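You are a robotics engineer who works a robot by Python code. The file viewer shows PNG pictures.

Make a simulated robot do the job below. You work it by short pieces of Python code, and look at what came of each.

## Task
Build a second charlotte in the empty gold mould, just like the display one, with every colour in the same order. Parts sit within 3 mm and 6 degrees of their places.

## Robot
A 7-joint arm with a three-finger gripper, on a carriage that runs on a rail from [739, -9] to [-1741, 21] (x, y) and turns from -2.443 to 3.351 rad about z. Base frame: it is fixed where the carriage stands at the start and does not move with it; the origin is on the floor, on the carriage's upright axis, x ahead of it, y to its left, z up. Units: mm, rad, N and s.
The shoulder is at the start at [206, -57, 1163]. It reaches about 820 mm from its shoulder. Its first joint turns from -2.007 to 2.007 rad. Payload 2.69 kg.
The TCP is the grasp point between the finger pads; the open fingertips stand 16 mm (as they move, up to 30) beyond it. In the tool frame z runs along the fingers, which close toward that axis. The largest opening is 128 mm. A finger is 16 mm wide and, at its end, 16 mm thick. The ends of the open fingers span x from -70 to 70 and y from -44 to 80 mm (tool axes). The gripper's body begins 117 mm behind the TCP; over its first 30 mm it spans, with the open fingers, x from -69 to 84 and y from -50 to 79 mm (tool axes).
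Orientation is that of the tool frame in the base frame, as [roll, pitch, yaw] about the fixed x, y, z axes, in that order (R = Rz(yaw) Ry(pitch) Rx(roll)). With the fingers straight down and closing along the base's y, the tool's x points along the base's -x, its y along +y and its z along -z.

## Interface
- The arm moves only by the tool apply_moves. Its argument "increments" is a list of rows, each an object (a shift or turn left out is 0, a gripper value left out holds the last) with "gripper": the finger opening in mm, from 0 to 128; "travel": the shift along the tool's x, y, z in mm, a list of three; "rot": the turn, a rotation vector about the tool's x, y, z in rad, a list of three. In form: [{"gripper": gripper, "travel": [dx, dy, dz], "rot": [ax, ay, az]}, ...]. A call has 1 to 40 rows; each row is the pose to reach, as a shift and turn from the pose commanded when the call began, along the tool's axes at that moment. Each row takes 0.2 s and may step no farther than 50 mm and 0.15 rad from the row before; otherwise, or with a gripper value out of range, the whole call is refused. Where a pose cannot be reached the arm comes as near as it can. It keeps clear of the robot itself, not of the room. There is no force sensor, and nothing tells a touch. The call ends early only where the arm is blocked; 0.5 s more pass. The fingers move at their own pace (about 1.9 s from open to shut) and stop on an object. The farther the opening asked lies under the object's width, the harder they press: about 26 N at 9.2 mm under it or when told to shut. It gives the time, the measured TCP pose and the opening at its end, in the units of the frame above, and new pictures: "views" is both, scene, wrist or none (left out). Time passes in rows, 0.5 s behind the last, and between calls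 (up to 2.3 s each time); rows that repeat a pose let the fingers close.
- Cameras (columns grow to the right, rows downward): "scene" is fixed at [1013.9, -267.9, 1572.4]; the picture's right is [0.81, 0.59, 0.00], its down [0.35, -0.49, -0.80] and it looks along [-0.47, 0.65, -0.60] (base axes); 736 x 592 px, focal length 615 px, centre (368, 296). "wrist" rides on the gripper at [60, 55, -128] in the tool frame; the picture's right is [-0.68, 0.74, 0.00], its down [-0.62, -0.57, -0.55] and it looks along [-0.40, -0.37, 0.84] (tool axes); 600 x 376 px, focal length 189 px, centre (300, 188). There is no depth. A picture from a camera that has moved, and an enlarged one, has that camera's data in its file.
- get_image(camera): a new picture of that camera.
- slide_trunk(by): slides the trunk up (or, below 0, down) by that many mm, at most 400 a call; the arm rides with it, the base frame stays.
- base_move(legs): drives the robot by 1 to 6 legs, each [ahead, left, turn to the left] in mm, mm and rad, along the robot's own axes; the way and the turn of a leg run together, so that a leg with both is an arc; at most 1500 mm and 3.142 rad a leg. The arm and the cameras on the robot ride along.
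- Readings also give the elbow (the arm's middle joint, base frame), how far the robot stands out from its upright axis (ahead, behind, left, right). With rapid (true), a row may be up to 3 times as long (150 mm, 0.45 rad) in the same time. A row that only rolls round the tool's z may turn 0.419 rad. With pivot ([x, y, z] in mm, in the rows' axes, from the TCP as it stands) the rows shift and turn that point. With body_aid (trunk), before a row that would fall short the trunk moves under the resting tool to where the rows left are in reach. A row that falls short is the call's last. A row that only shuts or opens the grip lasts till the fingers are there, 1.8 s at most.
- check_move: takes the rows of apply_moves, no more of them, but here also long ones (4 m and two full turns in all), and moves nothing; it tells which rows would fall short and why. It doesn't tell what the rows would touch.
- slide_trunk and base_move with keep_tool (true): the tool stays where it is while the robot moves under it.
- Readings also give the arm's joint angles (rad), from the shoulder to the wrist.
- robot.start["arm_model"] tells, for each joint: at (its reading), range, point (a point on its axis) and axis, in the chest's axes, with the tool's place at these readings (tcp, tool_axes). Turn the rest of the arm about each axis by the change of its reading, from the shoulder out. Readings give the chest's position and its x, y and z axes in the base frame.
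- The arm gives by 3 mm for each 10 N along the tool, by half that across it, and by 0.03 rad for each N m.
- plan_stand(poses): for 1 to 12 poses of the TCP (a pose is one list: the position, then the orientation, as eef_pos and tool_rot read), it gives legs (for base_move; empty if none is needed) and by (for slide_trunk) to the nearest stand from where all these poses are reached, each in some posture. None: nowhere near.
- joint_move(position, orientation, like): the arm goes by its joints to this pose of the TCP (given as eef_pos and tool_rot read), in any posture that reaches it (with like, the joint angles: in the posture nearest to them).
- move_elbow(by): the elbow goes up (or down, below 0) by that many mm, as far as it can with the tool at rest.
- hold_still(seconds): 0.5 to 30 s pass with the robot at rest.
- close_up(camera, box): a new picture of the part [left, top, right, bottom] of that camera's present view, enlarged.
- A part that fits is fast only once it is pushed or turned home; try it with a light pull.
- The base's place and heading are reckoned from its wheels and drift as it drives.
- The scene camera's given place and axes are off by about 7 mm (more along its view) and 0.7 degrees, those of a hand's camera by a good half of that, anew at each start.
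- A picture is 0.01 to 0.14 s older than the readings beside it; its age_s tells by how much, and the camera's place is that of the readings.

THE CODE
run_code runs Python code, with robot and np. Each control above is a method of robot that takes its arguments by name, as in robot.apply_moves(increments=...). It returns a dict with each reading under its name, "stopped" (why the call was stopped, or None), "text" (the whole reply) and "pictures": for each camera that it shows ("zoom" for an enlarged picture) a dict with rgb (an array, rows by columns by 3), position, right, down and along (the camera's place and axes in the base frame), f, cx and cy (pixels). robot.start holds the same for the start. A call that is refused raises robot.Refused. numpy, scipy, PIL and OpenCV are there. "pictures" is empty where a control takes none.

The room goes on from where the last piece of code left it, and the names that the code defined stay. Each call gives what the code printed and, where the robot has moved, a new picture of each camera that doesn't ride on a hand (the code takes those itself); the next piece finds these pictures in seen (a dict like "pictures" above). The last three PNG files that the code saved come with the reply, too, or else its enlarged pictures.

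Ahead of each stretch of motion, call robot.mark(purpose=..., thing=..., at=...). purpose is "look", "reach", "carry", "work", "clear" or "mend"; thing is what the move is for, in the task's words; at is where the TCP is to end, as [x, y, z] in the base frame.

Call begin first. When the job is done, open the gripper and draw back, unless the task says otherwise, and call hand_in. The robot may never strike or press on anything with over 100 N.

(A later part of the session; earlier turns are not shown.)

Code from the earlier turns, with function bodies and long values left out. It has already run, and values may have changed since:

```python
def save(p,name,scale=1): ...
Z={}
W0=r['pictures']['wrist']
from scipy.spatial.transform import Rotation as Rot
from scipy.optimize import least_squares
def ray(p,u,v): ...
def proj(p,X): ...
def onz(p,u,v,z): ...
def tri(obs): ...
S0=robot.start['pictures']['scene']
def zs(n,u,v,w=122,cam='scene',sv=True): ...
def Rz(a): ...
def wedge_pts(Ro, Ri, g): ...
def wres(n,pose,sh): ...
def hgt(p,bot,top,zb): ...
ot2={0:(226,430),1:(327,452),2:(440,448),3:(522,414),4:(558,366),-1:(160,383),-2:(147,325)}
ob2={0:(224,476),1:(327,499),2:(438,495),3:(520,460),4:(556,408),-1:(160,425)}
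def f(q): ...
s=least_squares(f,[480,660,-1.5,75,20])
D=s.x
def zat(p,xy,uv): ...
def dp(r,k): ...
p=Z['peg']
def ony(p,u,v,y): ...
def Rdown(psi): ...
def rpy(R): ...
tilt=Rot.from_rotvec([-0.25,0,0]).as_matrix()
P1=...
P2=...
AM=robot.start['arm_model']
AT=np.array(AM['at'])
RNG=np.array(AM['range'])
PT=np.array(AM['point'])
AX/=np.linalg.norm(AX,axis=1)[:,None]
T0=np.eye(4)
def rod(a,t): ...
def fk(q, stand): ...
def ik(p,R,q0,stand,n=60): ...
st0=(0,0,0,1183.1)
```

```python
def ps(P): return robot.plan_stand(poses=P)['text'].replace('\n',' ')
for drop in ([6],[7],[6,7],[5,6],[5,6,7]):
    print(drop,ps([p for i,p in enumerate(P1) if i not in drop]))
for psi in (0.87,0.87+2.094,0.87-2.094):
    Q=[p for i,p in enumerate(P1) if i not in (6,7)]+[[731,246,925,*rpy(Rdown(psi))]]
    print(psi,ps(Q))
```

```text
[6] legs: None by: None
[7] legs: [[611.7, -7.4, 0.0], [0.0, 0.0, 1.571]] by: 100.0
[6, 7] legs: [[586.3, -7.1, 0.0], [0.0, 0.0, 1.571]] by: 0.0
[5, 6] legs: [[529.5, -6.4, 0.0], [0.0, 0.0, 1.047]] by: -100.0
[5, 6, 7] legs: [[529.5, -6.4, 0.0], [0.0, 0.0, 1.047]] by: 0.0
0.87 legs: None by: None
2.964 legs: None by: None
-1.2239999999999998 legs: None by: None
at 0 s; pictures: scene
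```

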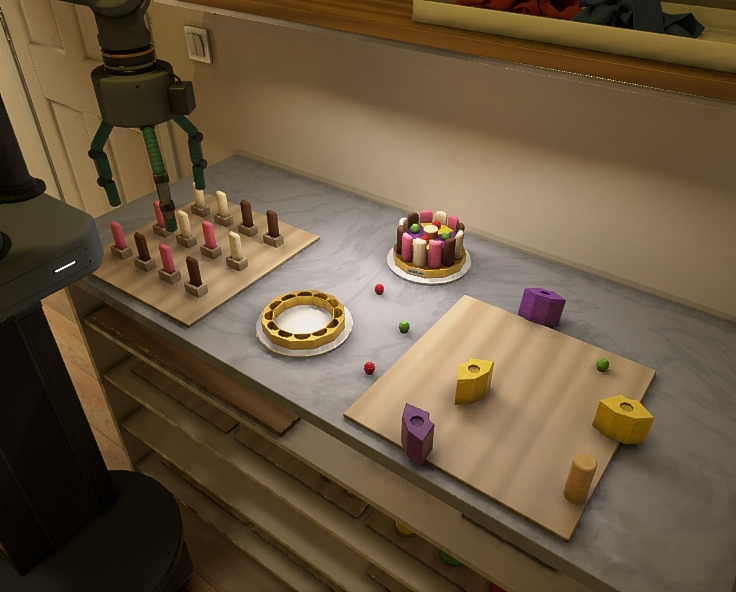

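```python
for st in [(200,-2,0.6,1183),(250,-3,0.6,1183),(250,-3,0.8,1183),(250,-3,0.8,1130)]:
    print(st);q=AT.copy();T=fk(q,st)[0];p0=T[:3,3];R=T[:3,:3]
    for P in [(742,384,980),(742,384,920),(414,330,1000),(414,330,920),(731,246,980),(731,246,920),(450,364,1000),(450,364,920)]:
        P=np.array(P,float)
        for t in np.linspace(0,1,12): q,e,pts=ik(p0+(P-p0)*t,R,q,st)
        p0=P;print('  ',P,q,round(e,1),pts[2].round(0),pts[3].round(0))
print(ps([[742,384,980,*rpy(Rdown(1.57))],[742,384,920,*rpy(Rdown(1.57))],[731,246,920,*rpy(Rdown(1.57))],[414,330,920,*rpy(Rdown(1.57))],[414,330,1000,*rpy(Rdown(1.57))]]))
```

```text
(200, -2, 0.6, 1183)
   [742. 384. 980.] [ 0.48 -0.66  0.91  1.11 -0.37  1.32 -0.19] 0.0 [ 405.   51. 1183.] [ 582.  226. 1331.]
   [742. 384. 920.] [ 0.51 -0.7   1.03  1.13 -0.31  1.15 -0.12] 0.0 [ 406.   45. 1183.] [ 592.  233. 1301.]
   [ 414.  330. 1000.] [ 0.72 -1.66  0.38  2.06 -0.21  0.81  0.73] 0.0 [ 405.   13. 1183.] [ 409.  153. 1436.]
   [414. 330. 920.] [ 0.77 -1.71  0.62  2.09 -0.13  0.5   0.81] 0.0 [ 404.    5. 1183.] [ 410.  200. 1397.]
   [731. 246. 980.] [ 0.85 -0.9   0.7   1.55 -0.28  1.04 -0.22] 0.0 [ 402.   -7. 1183.] [ 570.  122. 1380.]
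   [731. 246. 920.] [ 0.88 -0.94  0.84  1.57 -0.22  0.85 -0.16] 0.0 [ 401.  -11. 1183.] [ 587.  134. 1350.]
   [ 450.  364. 1000.] [ 0.65 -1.5   0.46  1.93 -0.23  0.88  0.61] 0.0 [ 406.   23. 1183.] [ 426.  180. 1425.]
   [450. 364. 920.] [ 0.7  -1.55  0.67  1.96 -0.15  0.59  0.69] 0.0 [ 406.   16. 1183.] [ 432.  220. 1386.]
(250, -3, 0.6, 1183)
   [742. 384. 980.] [ 0.55 -0.83  0.81  1.32 -0.32  1.18 -0.04] 0.0 [ 456.   38. 1183.] [ 605.  218. 1355.]
   [742. 384. 920.] [ 0.58 -0.87  0.94  1.34 -0.27  1.01  0.02] 0.0 [ 456.   34. 1183.] [ 616.  229. 1325.]
   [ 414.  330. 1000.] [ 0.65 -1.76  0.37  2.09 -0.21  0.79  0.9 ] 0.0 [ 456.   23. 1183.] [ 438.  157. 1439.]
   [414. 330. 920.] [ 0.7  -1.81  0.61  2.12 -0.12  0.48  0.98] 0.0 [ 456.   15. 1183.] [ 431.  205. 1399.]
   [731. 246. 980.] [ 0.89 -1.04  0.61  1.74 -0.24  0.92 -0.1 ] 0.0 [ 450.  -14. 1183.] [ 591.  117. 1399.]
   [731. 246. 920.] [ 0.92 -1.07  0.75  1.77 -0.19  0.72 -0.04] 0.0 [ 449.  -18. 1183.] [ 611.  134. 1369.]
   [ 450.  364. 1000.] [ 0.59 -1.58  0.43  1.99 -0.22  0.85  0.77] 0.0 [ 456.   32. 1183.] [ 454.  182. 1430.]
   [450. 364. 920.] [ 0.64 -1.63  0.65  2.01 -0.14  0.56  0.85] 0.0 [ 456.   24. 1183.] [ 453.  225. 1391.]
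(250, -3, 0.8, 1183)
   [742. 384. 980.] [ 0.72 -0.77  0.79  1.36 -0.32  1.16 -0.27] 0.0 [ 448.   52. 1183.] [ 600.  224. 1359.]
   [742. 384. 920.] [ 0.75 -0.8   0.92  1.39 -0.26  0.98 -0.21] 0.0 [ 449.   48. 1183.] [ 613.  236. 1330.]
   [ 414.  330. 1000.] [ 0.78 -1.67  0.31  2.19 -0.19  0.74  0.7 ] 0.0 [ 449.   44. 1183.] [ 434.  164. 1446.]
   [414. 330. 920.] [ 0.83 -1.72  0.57  2.23 -0.1   0.41  0.78] 0.0 [ 449.   35. 1183.] [ 427.  218. 1407.]
   [731. 246. 980.] [ 1.04 -0.95  0.59  1.78 -0.24  0.9  -0.33] 0.0 [ 444.    2. 1183.] [ 588.  124. 1402.]
   [731. 246. 920.] [ 1.07 -0.98  0.74  1.8  -0.18  0.7  -0.27] 0.0 [ 443.   -2. 1183.] [ 609.  141. 1372.]
   [ 450.  364. 1000.] [ 0.73 -1.5   0.37  2.08 -0.21  0.8   0.56] 0.0 [ 448.   51. 1183.] [ 449.  189. 1438.]
   [450. 364. 920.] [ 0.78 -1.55  0.61  2.11 -0.12  0.49  0.64] 0.0 [ 449.   43. 1183.] [ 450.  237. 1398.]
(250, -3, 0.8, 1130)
   [742. 384. 980.] [ 0.7  -0.74  0.71  1.29 -0.38  1.35 -0.34] 0.0 [ 448.   56. 1130.] [ 591.  215. 1325.]
   [742. 384. 920.] [ 0.75 -0.8   0.81  1.35 -0.31  1.14 -0.26] 0.0 [ 449.   49. 1130.] [ 602.  224. 1302.]
   [ 414.  330. 1000.] [ 0.74 -1.63  0.17  2.12 -0.27  1.    0.63] 0.0 [ 448.   50. 1130.] [ 438.  133. 1407.]
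   [414. 330. 920.] [ 0.8  -1.69  0.39  2.21 -0.16  0.62  0.73] 0.0 [ 449.   41. 1130.] [ 432.  182. 1382.]
   [731. 246. 980.] [ 1.03 -0.93  0.49  1.71 -0.3   1.11 -0.4 ] 0.0 [ 445.    4. 1130.] [ 571.  111. 1368.]
   [731. 246. 920.] [ 1.07 -0.98  0.61  1.77 -0.23  0.88 -0.32] 0.0 [ 443.   -1. 1130.] [ 590.  125. 1345.]
   [ 450.  364. 1000.] [ 0.71 -1.47  0.25  2.   -0.28  1.04  0.49] 0.0 [ 448.   55. 1130.] [ 449.  161. 1399.]
   [450. 364. 920.] [ 0.76 -1.53  0.45  2.09 -0.18  0.7   0.59] 0.0 [ 449.   46. 1130.] [ 449.  204. 1373.]
legs: [[365.9, -4.4, 0.0], [0.0, 0.0, 0.262]] by: 0.0
at 0 s; pictures: scene
```

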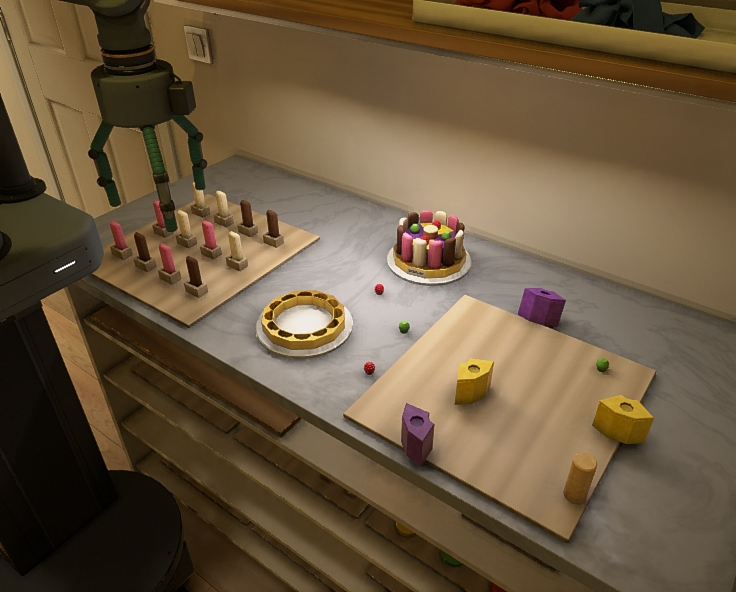

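```python
LOG=[]
class St: pass
G=St()
def upd(r):
    G.r=r;G.p=np.array(r['eef_pos'],float);G.R=Rot.from_euler('xyz',r['tool_rot']).as_matrix();G.q=np.array(r['joint angles']);G.gap=r['finger_gap']
    LOG.append({k:v for k,v in r.items() if k not in('pictures','text')})
def brief(r=None):
    r=r or G.r
    print('t',r['clock'],'p',r['eef_pos'],'rot',r['tool_rot'],'gap',r['finger_gap'],'q',r['joint angles'],'elbow',r['elbow'],'stop',r['stopped'])
def psi_of(R): return np.arctan2(R[1,1],R[0,1])
robot.mark(purpose='reach',thing='near purple wedge',at=[365,338,1160])
r=robot.base_move(legs=[[226,-2.8,0],[0,0,0.6]]);upd(r);print(r['text'])
r=robot.get_image(camera='wrist');W1=r['pictures']['wrist'];save(W1,'w.png',2)
print({k:v for k,v in W1.items() if k!='rgb'})
print(G.R.T@(W1['position']-G.p),G.R.T@W1['right'],G.R.T@W1['along'])
R0=Rot.from_euler('xyz',robot.start['tool_rot']).as_matrix();print(R0.T@(W0['position']-np.array(robot.start['eef_pos'])),R0.T@W0['right'],R0.T@W0['along'])
```

```text
clock: 3.8
eef_pos: [357.0, 335.5, 1160.8]
tool_rot: [3.141, 0.001, -2.556]
finger_gap: 127.9
joint angles: [0.375, -1.588, 0.04, 1.801, -0.454, 1.546, 0.759]
elbow: [410.3, 104.6, 1467.1]
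trunk travel left (down, up): [-800.0, 190.0]
robot x, y, heading: [214.8, -4.5, 0.585]
stands out: [674.0, 1860.0, 1321.0, 512.0]
chest position: [216.5, -3.0, 1182.2]
chest axes: [[0.8334, 0.5527, 0.0001], [-0.5527, 0.8334, 0.0004], [0.0001, -0.0004, 1.0]]
{'position': array([ 276. ,  349.9, 1287.6]), 'right': array([0.16, 0.99, 0.  ]), 'down': array([ 0.83, -0.13,  0.55]), 'along': array([ 0.54, -0.09, -0.84]), 'f': 188.7, 'cx': 300.0, 'cy': 188.0, 'age_s': 0.038}
[  59.42   56.84 -126.83] [-0.68  0.74  0.  ] [-0.4  -0.37  0.84]
[  59.92   57.18 -127.41] [-0.68  0.74  0.  ] [-0.4  -0.37  0.84]
at 4 s; pictures: scene, w.png
```

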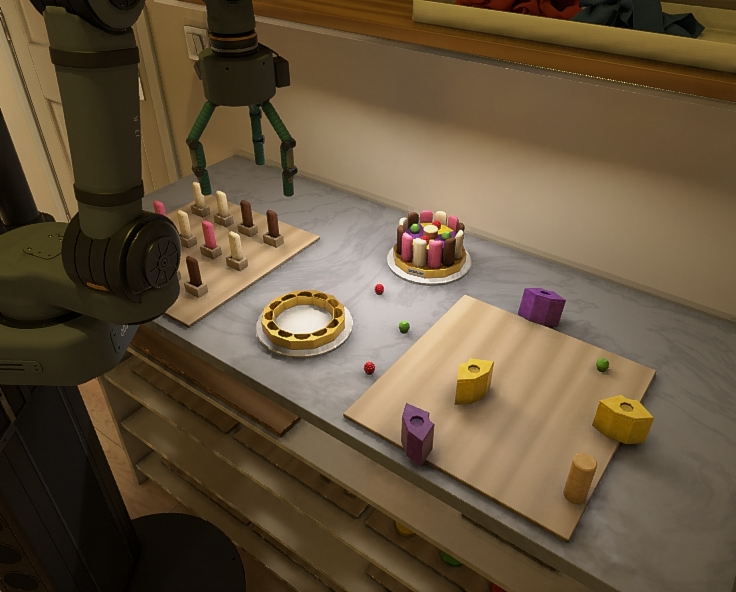

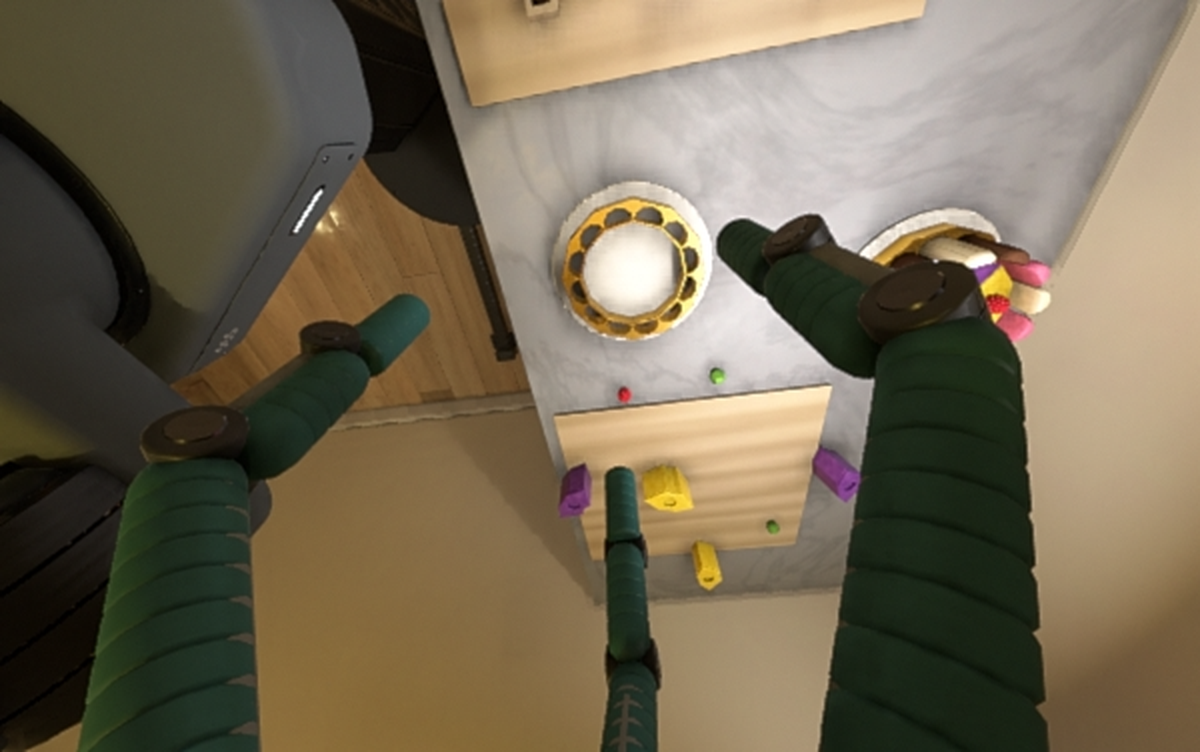

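```python
PICS={}
def zw(n,X=None,w=100,uv=None,sv=True,cam='wrist'):
    full=robot.get_image(camera=cam)['pictures'][cam] if uv is None else None
    if uv is None: uv=proj(full,X)[0]
    p=zs(n,uv[0],uv[1],w,cam,sv)
    p['tcp']=G.p.copy();p['Rt']=G.R.copy();p['cam']=cam;p['gap']=G.gap;p['q']=G.q.copy();p['epoch']=getattr(G,'epoch',1)
    return p
G.epoch=1
zw('c1_m',[414,364,880],135)
zw('c1_w',[740,320,890],135)
zw('c1_hand',uv=(245,150),w=150,cam='scene')
```

```text
at 4 s; pictures: c1_m.png, c1_w.png, c1_hand.png
```

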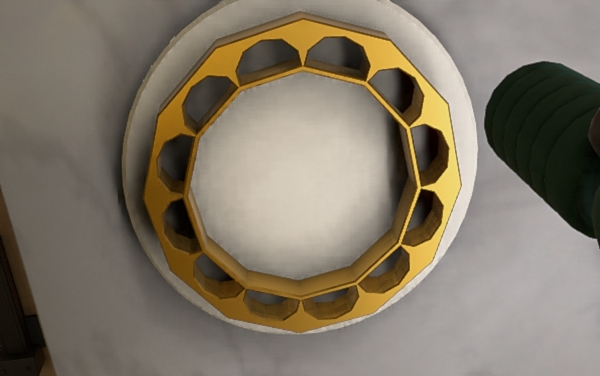

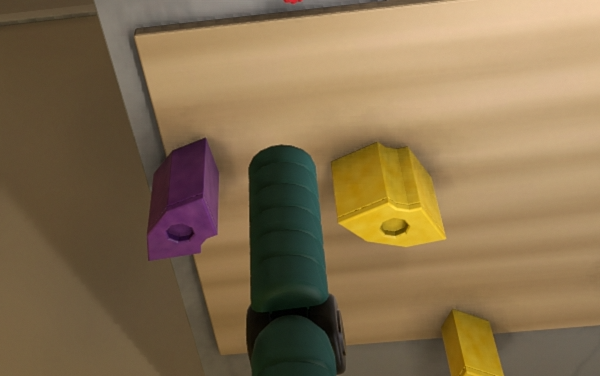

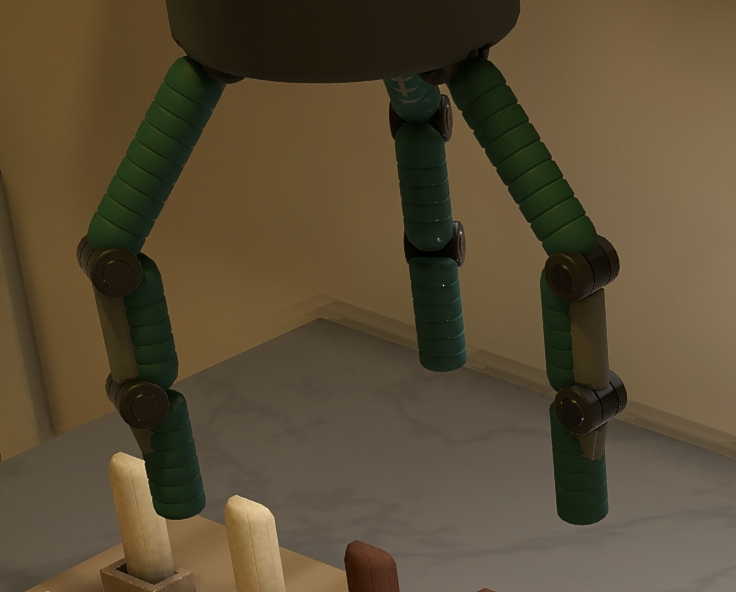

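```python
src=r'''
import numpy as np, cv2
from scipy.spatial.transform import Rotation as Rot
from scipy.optimize import least_squares
from scipy.ndimage import map_coordinates, gaussian_filter
from PIL import Image
def Rz(a): return np.array([[np.cos(a),-np.sin(a),0],[np.sin(a),np.cos(a),0],[0,0,1]])
def proj(p,X):
    X=np.atleast_2d(X)-np.array(p['position'])
    z=X@np.array(p['along'])
    return np.c_[p['cx']+p['f']*(X@np.array(p['right']))/z,p['cy']+p['f']*(X@np.array(p['down']))/z]
def ring(xy,z): return np.c_[np.asarray(xy),np.full(len(xy),z)]
def loop(P): return [(P[i],P[(i+1)%len(P)]) for i in range(len(P))]
def ngon(R,n,a0=0): t=a0+np.arange(n)*2*np.pi/n;return np.c_[R*np.cos(t),R*np.sin(t)]
def prism(xy,z0,z1):
    xy=np.asarray(xy,float);c=xy.mean(0);H=[]
    for i in range(len(xy)):
        a,b=xy[i],xy[(i+1)%len(xy)];n=np.array([b[1]-a[1],a[0]-b[0]]);n/=np.linalg.norm(n)
        if n@(a-c)<0:n=-n
        H.append([n[0],n[1],0,n@a])
    return np.array(H+[[0,0,1,z1],[0,0,-1,-z0]])
def poseRT(v):
    return Rot.from_rotvec([v[4],v[5],0]).as_matrix()@Rz(v[3]),np.array(v[:3],float)
def hidden(X,C,H,sh=0.35):
    # segment X->C passes through convex H (shrunk)
    D=C-X;num=(H[:,3]-sh)[None]-X@H[:,:3].T;den=D@H[:,:3].T
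    with np.errstate(divide='ignore',invalid='ignore'): t=num/den
    t0=np.where(den<-1e-12,t,-np.inf).max(1);t1=np.where(den>1e-12,t,np.inf).min(1)
    par=((np.abs(den)<=1e-12)&(num<0)).any(1)
    return (np.maximum(t0,0)<np.minimum(t1,1))&~par
def cap_hidden(X,C,a,b,r):
    D=C-X;L=np.linalg.norm(D,axis=1,keepdims=True);D=D/L;out=np.zeros(len(X),bool)
    for s in np.linspace(0,1,max(2,int(np.linalg.norm(b-a)/3))):
        c=a+(b-a)*s;t=np.clip(((c-X)*D).sum(1,keepdims=True),0,L)
        out|=np.linalg.norm(X+D*t-c,axis=1)<r
    return out
def prep(p):
    if '_g' not in p:
        im=np.sqrt(np.asarray(p['rgb'],float)/255)*255
        p['_g']=[gaussian_filter(im[...,k],0.8) for k in range(3)]
    return p['_g']
def search(p,uv,t,win,thr=1.2):
    g=prep(p);n=np.c_[-t[:,1],t[:,0]];s=np.arange(-win-1,win+1.01,0.5);prof=np.zeros((len(uv),len(s),3))
    for a in (-2,-1,0,1,2):
        P=uv[:,None]+n[:,None]*s[None,:,None]+t[:,None]*a
        for k in range(3): prof[...,k]+=map_coordinates(g[k],[P[...,1]-0.5,P[...,0]-0.5],order=1,mode='nearest')/5
    d=np.linalg.norm(prof[:,2:]-prof[:,:-2],axis=2);s=s[1:-1]
    pk=np.zeros_like(d,bool);pk[:,1:-1]=(d[:,1:-1]>=d[:,:-2])&(d[:,1:-1]>d[:,2:])
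    sc=np.where(pk,d*np.exp(-0.5*(s/(win*0.7))**2)[None],0);i=np.clip(sc.argmax(1),1,len(s)-2);j=np.arange(len(uv))
    a,b,c=d[j,i-1],d[j,i],d[j,i+1];off=s[i]+0.5*np.clip(0.5*(a-c)/(a-2*b+c-1e-9),-1,1)
    ok=(sc.max(1)>thr)
    return uv+n*off[:,None],n,ok,b
'''
open('vis.py','w').write(src);exec(src)
SH=dict(mRo=75.5,mRi=54.7,mh=19.4,wRo=53.5,wRi=16.0,wg=0.5,wh=53.0)
def m_mould(S):
    o=ngon(S['mRo'],12,np.pi/12);i=ngon(S['mRi'],12,np.pi/12);h=S['mh']
    E=loop(ring(o,h))+loop(ring(o,0))+loop(ring(i,h))+loop(ring(i,0))
    return np.array(E)
def o_mould(S):
    o=ngon(S['mRo'],12,np.pi/12);i=ngon(S['mRi'],12,np.pi/12)
    return [prism([o[k],o[(k+1)%12],i[(k+1)%12],i[k]],0,S['mh']) for k in range(12)]
def m_wedge(S):
    o,i=wedge_pts(S['wRo'],S['wRi'],S['wg']);P=np.r_[o,i[::-1]]-[30,0];h=S['wh']
    E=loop(ring(P,h))+loop(ring(P,0))+[(np.r_[P[k],0],np.r_[P[k],h]) for k in (0,1,2,3,4,7)]
    return np.array(E)
def o_wedge(S):
    o,i=wedge_pts(S['wRo'],S['wRi'],S['wg']);o=o-[30,0];i=i-[30,0]
    return [prism([o[0],o[1],o[2],o[3],i[3]*0+[i[1][0],i[1][0]+30-0.7],[i[1][0],-(i[1][0]+30-0.7)]],0,S['wh'])]+[prism([o[k],o[k+1],i[k+1],i[k]],0,S['wh']) for k in (0,2)]
MOD=dict(mould=(m_mould,o_mould),wedge=(m_wedge,o_wedge))
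OBJ=dict(mould=['mould',np.array([414.5,363.7,866,np.radians(8.9),0,0])],
 y1=['wedge',np.array([741.7,384.2,866,np.radians(-21),0,0])],y2=['wedge',np.array([957.4,445.9,866,np.radians(-81.1),0,0])],
 p1=['wedge',np.array([731.5,246.2,866,np.radians(-130.1),0,0])],p2=['wedge',np.array([753.5,623.9,865.9,-1.402,-0.248,0])])
def samples(p,kind,R,t,S,occ=(),caps=(),step=7):
    E=MOD[kind][0](S);W=E@R.T+t;C=np.array(p['position'],float);H,Wd=p['rgb'].shape[:2]
    a=proj(p,W[:,0]);b=proj(p,W[:,1]);L=np.linalg.norm(b-a,axis=1);idx=[];ss=[]
    for k in range(len(E)):
        if L[k]<8 or L[k]>4000 or ((W[k]-C)@p['along']).min()<10: continue
        n=max(1,int((L[k]-6)/step));s=(3+(np.arange(n)+0.5)*(L[k]-6)/n)/L[k];idx+=[k]*n;ss+=list(s)
    idx=np.array(idx,int);ss=np.array(ss)
    if len(idx)==0:return idx,ss,np.zeros((0,2)),np.zeros((0,2))
    X=W[idx,0]+(W[idx,1]-W[idx,0])*ss[:,None];uv=proj(p,X);tt=(b-a)[idx]/L[idx,None]
    ok=(uv[:,0]>4)&(uv[:,0]<Wd-4)&(uv[:,1]>4)&(uv[:,1]<H-4)
    for kd,Ro,to,sh in [(kind,R,t,0.3)]+[(*o,-0.5) for o in occ]:
        Xl=(X-to)@Ro;Cl=(C-to)@Ro
        for Hh in MOD[kd][1](S): ok&=~hidden(Xl,Cl,Hh,sh)
    for a_,b_,r_ in caps: ok&=~cap_hidden(X,C,a_,b_,r_)
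    return idx[ok],ss[ok],uv[ok],tt[ok]
def greenmask(p):
    if '_m' not in p:
        im=cv2.GaussianBlur(np.asarray(p['rgb']).astype(np.float32),(0,0),1.5);r,g,b=im[...,0],im[...,1],im[...,2]
        m=((g>r*1.12+1)&(g<125)&(b>0.3*g)).astype(np.uint8);m=cv2.morphologyEx(m,cv2.MORPH_OPEN,np.ones((5,5),np.uint8))
        p['_m']=cv2.dilate(m,np.ones((11,11),np.uint8))>0
    return p['_m']
def match(p,kind,R,t,S,win,occ=(),caps=(),step=7):
    idx,ss,uv,tt=samples(p,kind,R,t,S,occ,caps,step)
    if len(idx)==0:return idx,ss,uv,tt,ss
    q,n,ok,st=search(p,uv,tt,win);m=greenmask(p);ok&=~m[uv[:,1].astype(int),uv[:,0].astype(int)]
    return idx[ok],ss[ok],q[ok],n[ok],st[ok]
def resid(p,E,R,t,M):
    idx,ss,q,n,st=M
    if len(idx)==0:return np.zeros(0)
    X=(E[idx,0]+(E[idx,1]-E[idx,0])*ss[:,None])@R.T+t
    return ((proj(p,X)-q)*n).sum(1)
def draw(p,items,name,S=None,scale=2,caps=()):
    S=S or SH;im=cv2.resize(np.asarray(p['rgb']).astype(np.uint8),None,fx=scale,fy=scale,interpolation=cv2.INTER_CUBIC)
    for j,(kind,R,t) in enumerate(items):
        idx,ss,uv,tt=samples(p,kind,R,t,S,[o for k,o in enumerate(items) if k!=j],caps,step=4)
        for u in uv: cv2.circle(im,(int(u[0]*scale),int(u[1]*scale)),1,(0,255,255),-1)
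    Image.fromarray(im).save(name)
def fit1(p,kind,v,free=(0,1,3),wins=(14,8,4,3),S=None,occ=(),caps=()):
    S=S or SH;v=np.array(v,float);E=MOD[kind][0](S);free=list(free)
    for w in wins:
        M=match(p,kind,*poseRT(v),S,w,occ,caps)
        def f(x):
            u=v.copy();u[free]=x;return resid(p,E,*poseRT(u),M)
        s=least_squares(f,v[free],loss='cauchy',f_scale=max(0.7,w/5),x_scale=np.array([1,1,1,.02,.02,.02])[free]);v[free]=s.x
    return v,len(s.fun),round(float(np.median(np.abs(s.fun))),2)
for pn,on in [('mould','mould'),('c1_m','mould'),('wm','mould'),('c1_w','y1'),('c1_w','p1'),('y1','y1'),('p1','p1')]:
    v,n,e=fit1(Z[pn],OBJ[on][0],OBJ[on][1],wins=(25,16,10,6,4,3));print(pn,on,v[:3],np.degrees(v[3]).round(2),n,e)
    if pn in('c1_m','mould') or (pn=='c1_w' and on=='y1'):draw(Z[pn],[(OBJ[on][0],*poseRT(v))],'o_'+pn+'.png')
```

```text
mould mould [414.95 363.61 866.  ] 8.83 421 0.7
c1_m mould [416.18 363.22 866.  ] 8.34 224 1.19
wm mould [412.58 370.45 866.  ] 7.82 208 1.27
c1_w y1 [749.67 381.64 866.  ] -20.03 66 0.54
c1_w p1 [739.18 240.47 866.  ] -130.28 61 0.27
y1 y1 [740.15 384.82 866.  ] -20.68 349 0.48
p1 p1 [731.19 246.18 866.  ] -129.61 297 0.65
at 4 s; pictures: o_mould.png, o_c1_m.png, o_c1_w.png
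```

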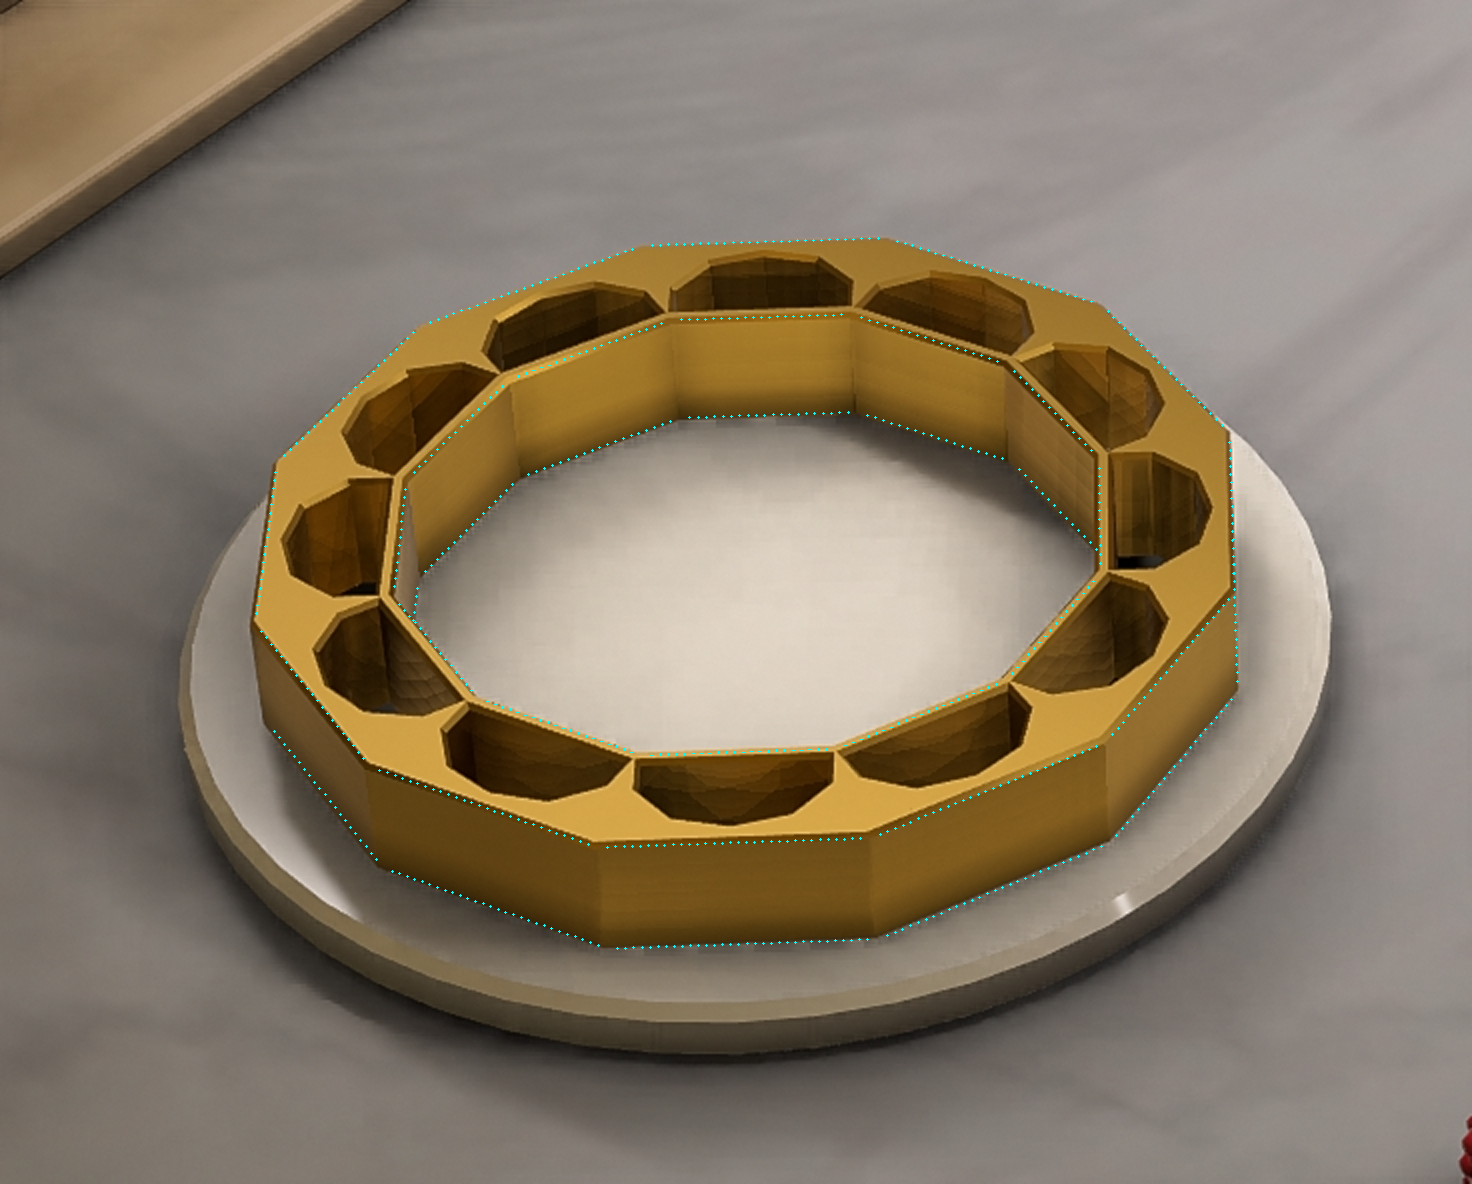

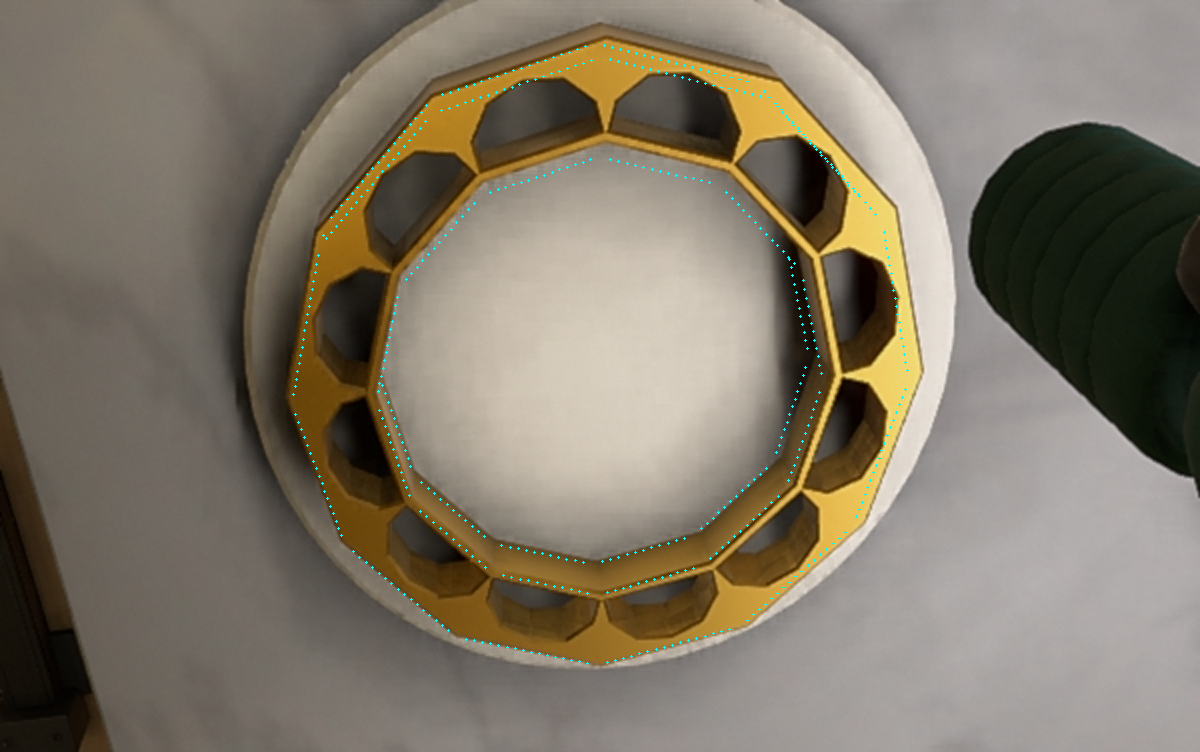

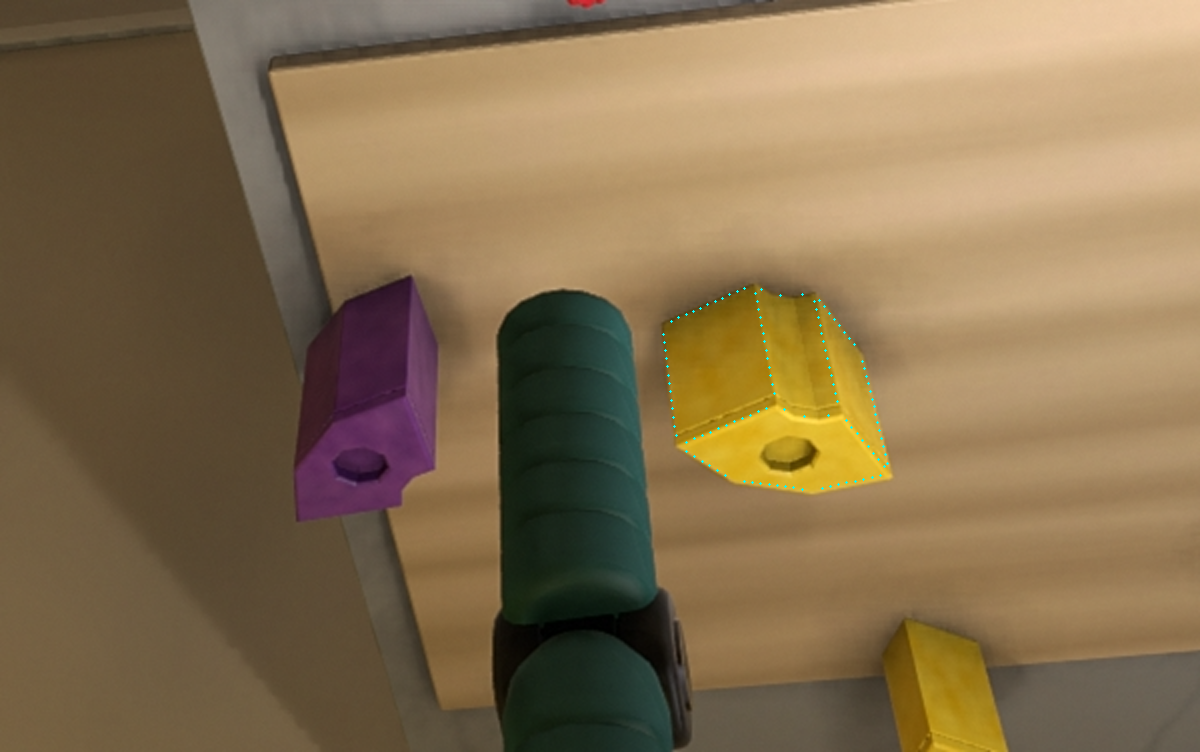

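```python
from scipy.spatial.transform import Slerp
G.cp=G.p.copy();G.cR=G.R.copy();G.cg=128.0
def plan(wps,v=45.,w=0.14,ease=True,blend=25.):
    """wps: list of (p,R,grip or None[,vmax]); returns absolute rows on a smoothed path"""
    P=[G.cp]+[np.array(x[0],float) for x in wps];Rs=[G.cR]+[x[1] for x in wps];gs=[G.cg]
    for x in wps: gs.append(gs[-1] if x[2] is None else x[2])
    rv=[np.zeros(3)]+[Rot.from_matrix(Rs[i]@Rs[i-1].T).as_rotvec() for i in range(1,len(Rs))]
    dur=[max(np.linalg.norm(P[i]-P[i-1])/(wps[i-1][3] if len(wps[i-1])>3 else v),np.linalg.norm(rv[i])/w,1e-3) for i in range(1,len(P))]
    T=np.r_[0,np.cumsum(dur)];tot=T[-1]
    ramp=min(1.5,tot) if ease else 0;n=max(1,int(np.ceil(tot+ramp-1e-6)));rows=[]
    for k in range(1,n+1):
        t=k/n*(tot+ramp)
        if ramp>0: s=t*t/(2*ramp) if t<ramp else (tot-(tot+ramp-t)**2/(2*ramp) if t>tot else t-ramp/2)
        else: s=t
        s=min(s,tot);i=min(np.searchsorted(T,s-1e-9),len(T)-1);i=max(i,1);u=(s-T[i-1])/dur[i-1]
        rows.append((P[i-1]+(P[i]-P[i-1])*u,Rot.from_rotvec(rv[i]*u).as_matrix()@Rs[i-1],gs[i]))
    return rows
def rel(rows):
    return [dict(gripper=float(g),travel=[float(x) for x in G.cR.T@(p-G.cp)],rot=[float(x) for x in Rot.from_matrix(G.cR.T@R).as_rotvec()]) for p,R,g in rows]
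def run(rows,quiet=False):
    while rows:
        part,rows=rows[:40],rows[40:]
        r=robot.apply_moves(increments=rel(part));upd(r)
        G.cp,G.cR,G.cg=part[-1][0].copy(),part[-1][1].copy(),part[-1][2]
        if r['stopped'] or np.linalg.norm(G.p-G.cp)>6:
            print('!!',r['text']);break
    if not quiet: print('t',r['clock'],'p',G.p,'err',G.p-G.cp,'rerr(mrad)',(1000*Rot.from_matrix(G.R@G.cR.T).as_rotvec()).round(1),'gap',G.gap,'q',G.q,'stop',r['stopped'])
    return r
def go(wps,**k): return run(plan(wps,**k))
def chk(wps,**k):
    r=robot.check_move(increments=rel(plan(wps,**k))[:40]);print(r['text']);return r
v,n,e=fit1(Z['c1_m'],'mould',[414,364,876,0.15,0,0],free=(0,1,2,3),wins=(16,10,6,4,3));print(v,n,e)
Rl=Rot.from_rotvec([0.4,0,0]).as_matrix()@Rdown(np.radians(160))
wp=[([500,320,1120],Rl,100)]
chk(wp)
```

```text
[411.14 364.35 876.4    0.14   0.     0.  ] 297 0.52
every row is in reach
at 4 s; pictures: scene
```

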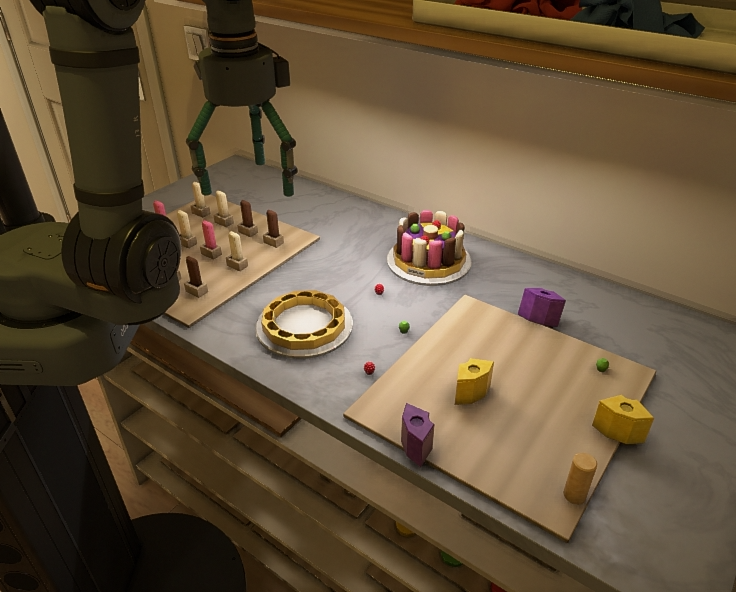

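```python
CAMR=G.R.T@np.c_[W1['right'],W1['down'],W1['along']];CAMP=np.array([59.7,57.0,-127.1])
def vcam(p,R):
    C=R@CAMR;return dict(position=p+R@CAMP,right=C[:,0],down=C[:,1],along=C[:,2],f=188.7,cx=300,cy=188)
Rl=Rot.from_rotvec([0.45,0,0]).as_matrix()@Rdown(np.radians(170))
pl=np.array([520,330,1150.])
for y in (520,600,700,790):
    E=ony(S0,736,103,y);print(y,proj(vcam(pl,Rl),[[x,y,E[2]] for x in (400,550,700,900)]).round(0).tolist())
chk([(pl,Rl,90)])
```

```text
520 [[753.0, 344.0], [491.0, 393.0], [369.0, 415.0], [281.0, 431.0]]
600 [[634.0, 286.0], [476.0, 337.0], [383.0, 366.0], [308.0, 390.0]]
700 [[571.0, 255.0], [466.0, 299.0], [395.0, 328.0], [330.0, 355.0]]
790 [[541.0, 240.0], [460.0, 278.0], [401.0, 306.0], [345.0, 332.0]]
every row is in reach
at 4 s; pictures: scene
```

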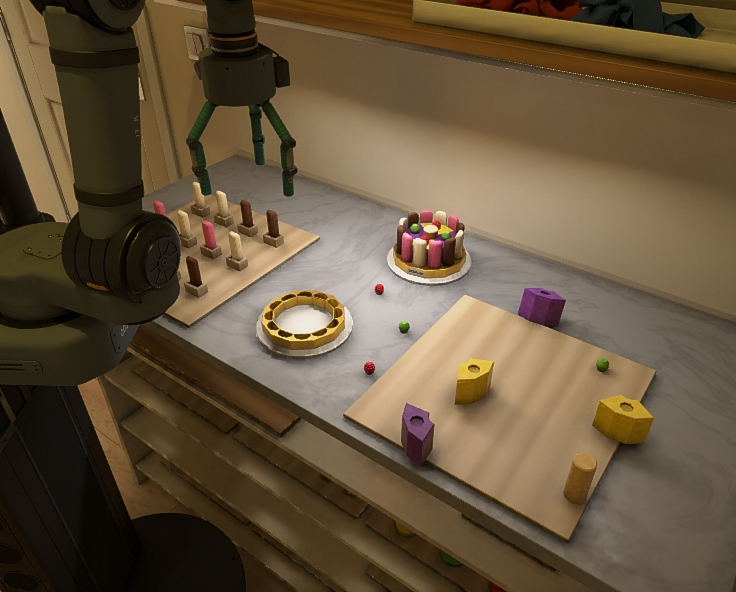

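```python
robot.mark(purpose='look',thing='shelf over the far wedge, on the way to the near purple wedge',at=list(pl))
go([(pl,Rl,90)])
W2=robot.get_image(camera='wrist')['pictures']['wrist'];save(W2,'w.png',2)
print(G.R.T@(W2['position']-G.p))
```

```text
t 6.7 p [ 520.3  331.2 1149. ] err [ 0.3  1.2 -1. ] rerr(mrad) [-0.2 -2.8  2.8] gap 89.9 q [ 0.84 -1.4  -0.07  2.09  0.05  0.84 -0.64] stop None
[  60.41   57.81 -127.58]
at 7 s; pictures: scene, w.png
```

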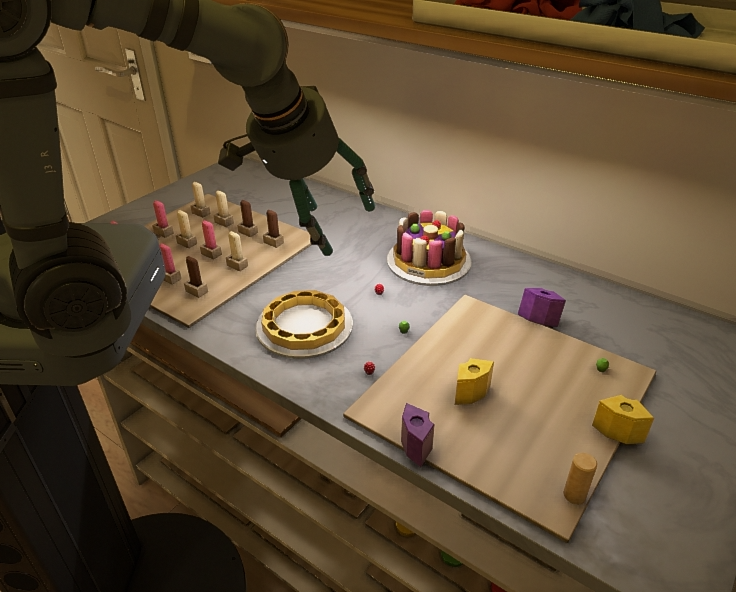

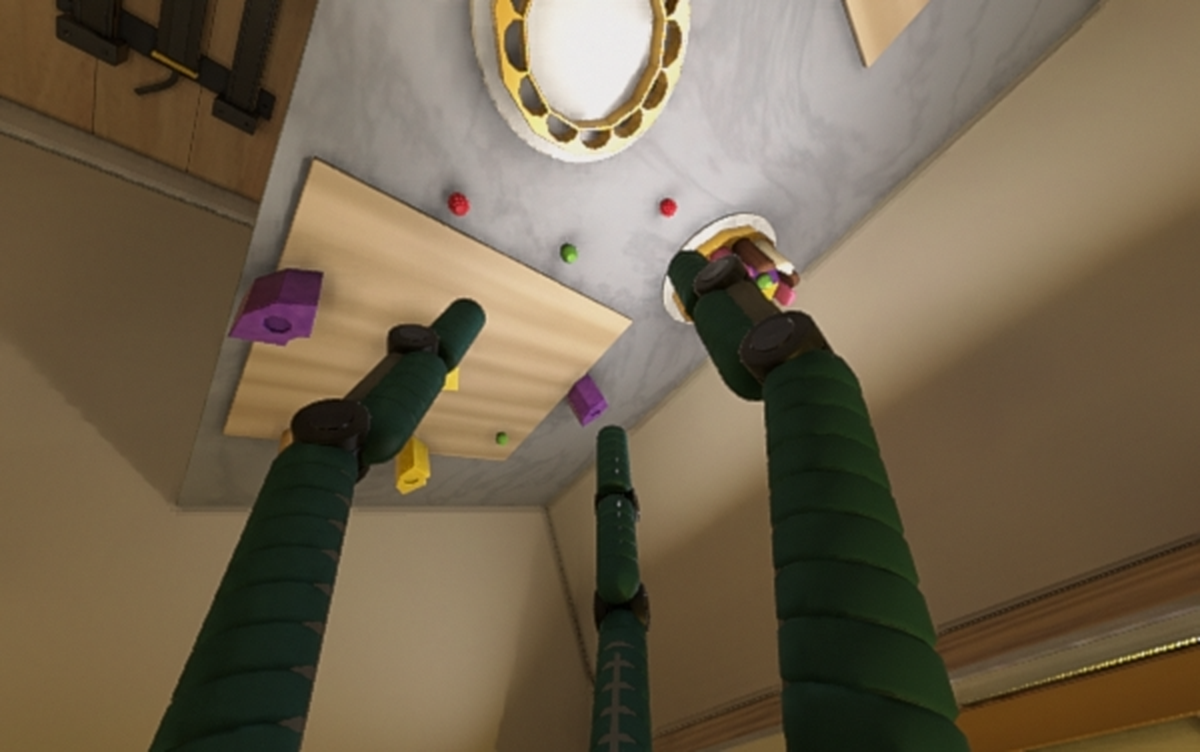

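```python
def yz(p,u,v):
    o,d=ray(p,u,v);return o[1:],d[1:]/np.linalg.norm(d[1:])
def isect(a,b):
    t=np.linalg.solve(np.c_[a[1],-b[1]],b[0]-a[0]);return a[0]+a[1]*t[0]
for uv in [(600,315),(490,351.5)]:
    print('front edge',isect(yz(W2,*uv),yz(Z['top'],370,152)),isect(yz(W2,*uv),yz(Z['top'],736,213)))
for uv in [(600,303),(480,341)]:
    print('strip low edge',isect(yz(W2,*uv),yz(Z['top'],370,166)))
for uv in [(600,268),(470,315),(325,363)]: print('wall junction',ony(W2,*uv,835))
print('wall',onz(W2,550,3,870),onz(W2,274,253,870),onz(W2,90,254,870))
zw('c2_p1',[735,246,890],100);zw('c2_p2',[753,624,890],100);zw('c2_m',[414,364,880],135,sv=False);zw('c2_y2',[957,446,890],100,sv=False)
zw('c2_b',[540,420,880],140,sv=False)
zw('c2_hand',uv=(300,170),w=220,cam='scene')
for n,uv in dict(bA=(150,245),bB=(230,220),bC=(195,260)).items(): zw(n,uv=uv,w=122,cam='scene',sv=False)
```

```text
front edge [ 571.59 1315.89] [ 579.97 1317.71]
front edge [ 563.46 1318.38] [ 571.56 1320.23]
strip low edge [ 569.35 1307.95]
strip low edge [ 566.58 1308.83]
wall junction [ 372.28  835.   1319.62]
wall junction [ 590.72  835.   1319.17]
wall junction [1060.76  835.   1308.03]
wall [ 10.15 837.27 870.  ] [1139.37  819.04  870.  ] [1134.09  203.83  870.  ]
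at 7 s; pictures: c2_p1.png, c2_p2.png, c2_hand.png
```

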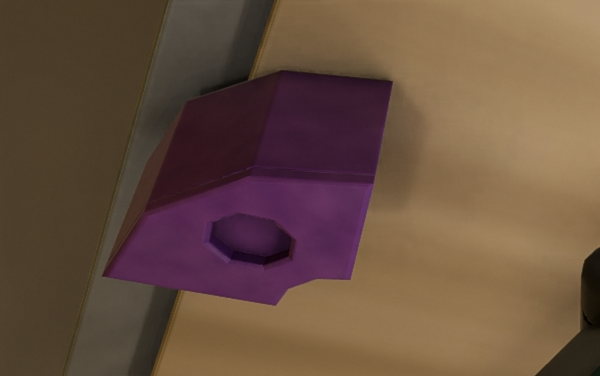

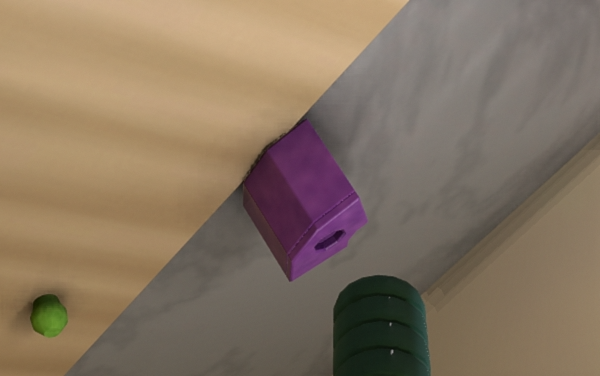

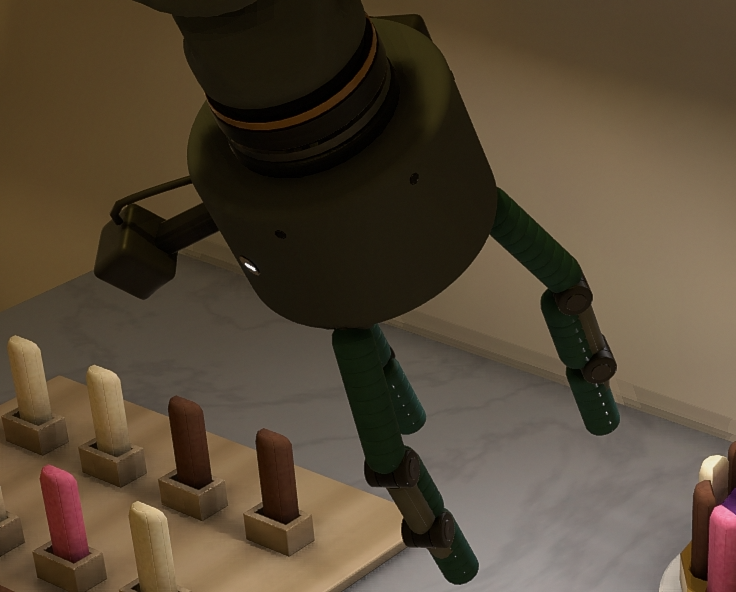

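```python
print(W2['position'],Z['c2_p1']['position'],Z['c2_m']['position'])
def camM(p): return np.c_[p['right'],p['down'],p['along']]
for Wp,Rt in ((W0,R0),(W1,Z['c1_m']['Rt']),(W2,G.R)):
    print((1000*Rot.from_matrix(Rt.T@camM(Wp)@CAMR.T).as_rotvec()).round(1))
CAL=dict(w=np.zeros(6),s=np.zeros(6))
def orth(M):
    U,_,Vt=np.linalg.svd(M);return U@Vt
def cor(p,cal=None,d=None):
    """corrected camera; d: extra world-frame pose nudge"""
    cal=cal or CAL;isw=p['rgb'].shape[0]==376;c=cal['w' if isw else 's']
    M=orth(camM(p));pos=np.array(p['position'],float)+M@c[:3];M=M@Rot.from_rotvec(c[3:]).as_matrix()
    if d is not None: pos=pos+d[:3];M=Rot.from_rotvec(d[3:]).as_matrix()@M
    prep(p);greenmask(p)
    return dict(p,position=pos,right=M[:,0],down=M[:,1],along=M[:,2])
for k in OBJ: OBJ[k][1][2]+=8
# per-picture single fits (z free) give starting matches
OBS=[]
def addobs(pn,on,v0=None,free=(0,1,2,3),wins=(22,14,8,5,3,2.5),occ=(),caps=(),show=False):
    p=cor(Z[pn]);kind=OBJ[on][0];v=np.array(OBJ[on][1] if v0 is None else v0)
    v,n,e=fit1(p,kind,v,free=(0,1),wins=wins[:2],occ=occ,caps=caps)
    v,n,e=fit1(p,kind,v,free=free,wins=wins[1:],occ=occ,caps=caps)
    M=match(p,kind,*poseRT(v),SH,2.5,occ,caps)
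    global OBS;OBS=[o for o in OBS if (o[0],o[1])!=(pn,on)]+[[pn,on,M,occ,caps]]
    print(pn,on,v[:3],np.degrees(v[3:]).round(2),n,e)
    if show: draw(p,[(kind,*poseRT(v))],'o_%s_%s.png'%(pn,on),caps=caps)
    return v
def sc_init(on):
    v=OBJ[on][1].copy();v[2]-=8;return v
for pn in ['mould','y1','y2','p1','p2']: addobs(pn,pn,sc_init(pn),free=(0,1,2,3,4,5) if pn=='p2' else (0,1,2,3),wins=(10,8,5,3,2.5))
addobs('c1_m','mould',[411.1,364.3,876.4,0.14,0,0]);addobs('c1_w','y1');addobs('c1_w','p1')
addobs('c2_m','mould',[411.1,364.3,876.4,0.14,0,0],show=True);addobs('c2_p1','p1',show=True);addobs('c2_p2','p2',free=(0,1,2,3,4,5),show=True)
```

```text
[ 452.9  231.  1242.2] [ 452.9  231.  1242.2] [ 452.9  231.  1242.2]
[ 1.  -2.3 -1.1]
[-0.  0. -0.]
[ 2.4 -2.1  0.7]
mould mould [414.57 364.03 865.54] [8.83 0.   0.  ] 421 0.62
y1 y1 [740.51 383.82 866.98] [-20.65   0.     0.  ] 348 0.46
y2 y2 [957.13 446.02 865.09] [-81.   0.   0.] 342 0.48
p1 p1 [730.57 247.32 864.48] [-129.69    0.      0.  ] 297 0.54
p2 p2 [752.12 628.93 861.46] [-81.06 -15.25  -0.32] 295 0.41
c1_m mould [411.18 364.32 876.27] [8.26 0.   0.  ] 297 0.55
c1_w y1 [740.4  381.04 873.95] [-21.12   0.     0.  ] 70 0.22
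c1_w p1 [732.53 241.87 872.06] [-130.48    0.      0.  ] 61 0.2
c2_m mould [414.13 363.05 874.83] [8.03 0.   0.  ] 304 0.36
c2_p1 p1 [732.83 241.36 871.19] [-130.58    0.      0.  ] 188 0.31
c2_p2 p2 [751.89 619.13 872.71] [-79.08 -14.99   0.27] 85 0.13
at 7 s; pictures: o_c2_m_mould.png, o_c2_p1_p1.png, o_c2_p2_p2.png
```

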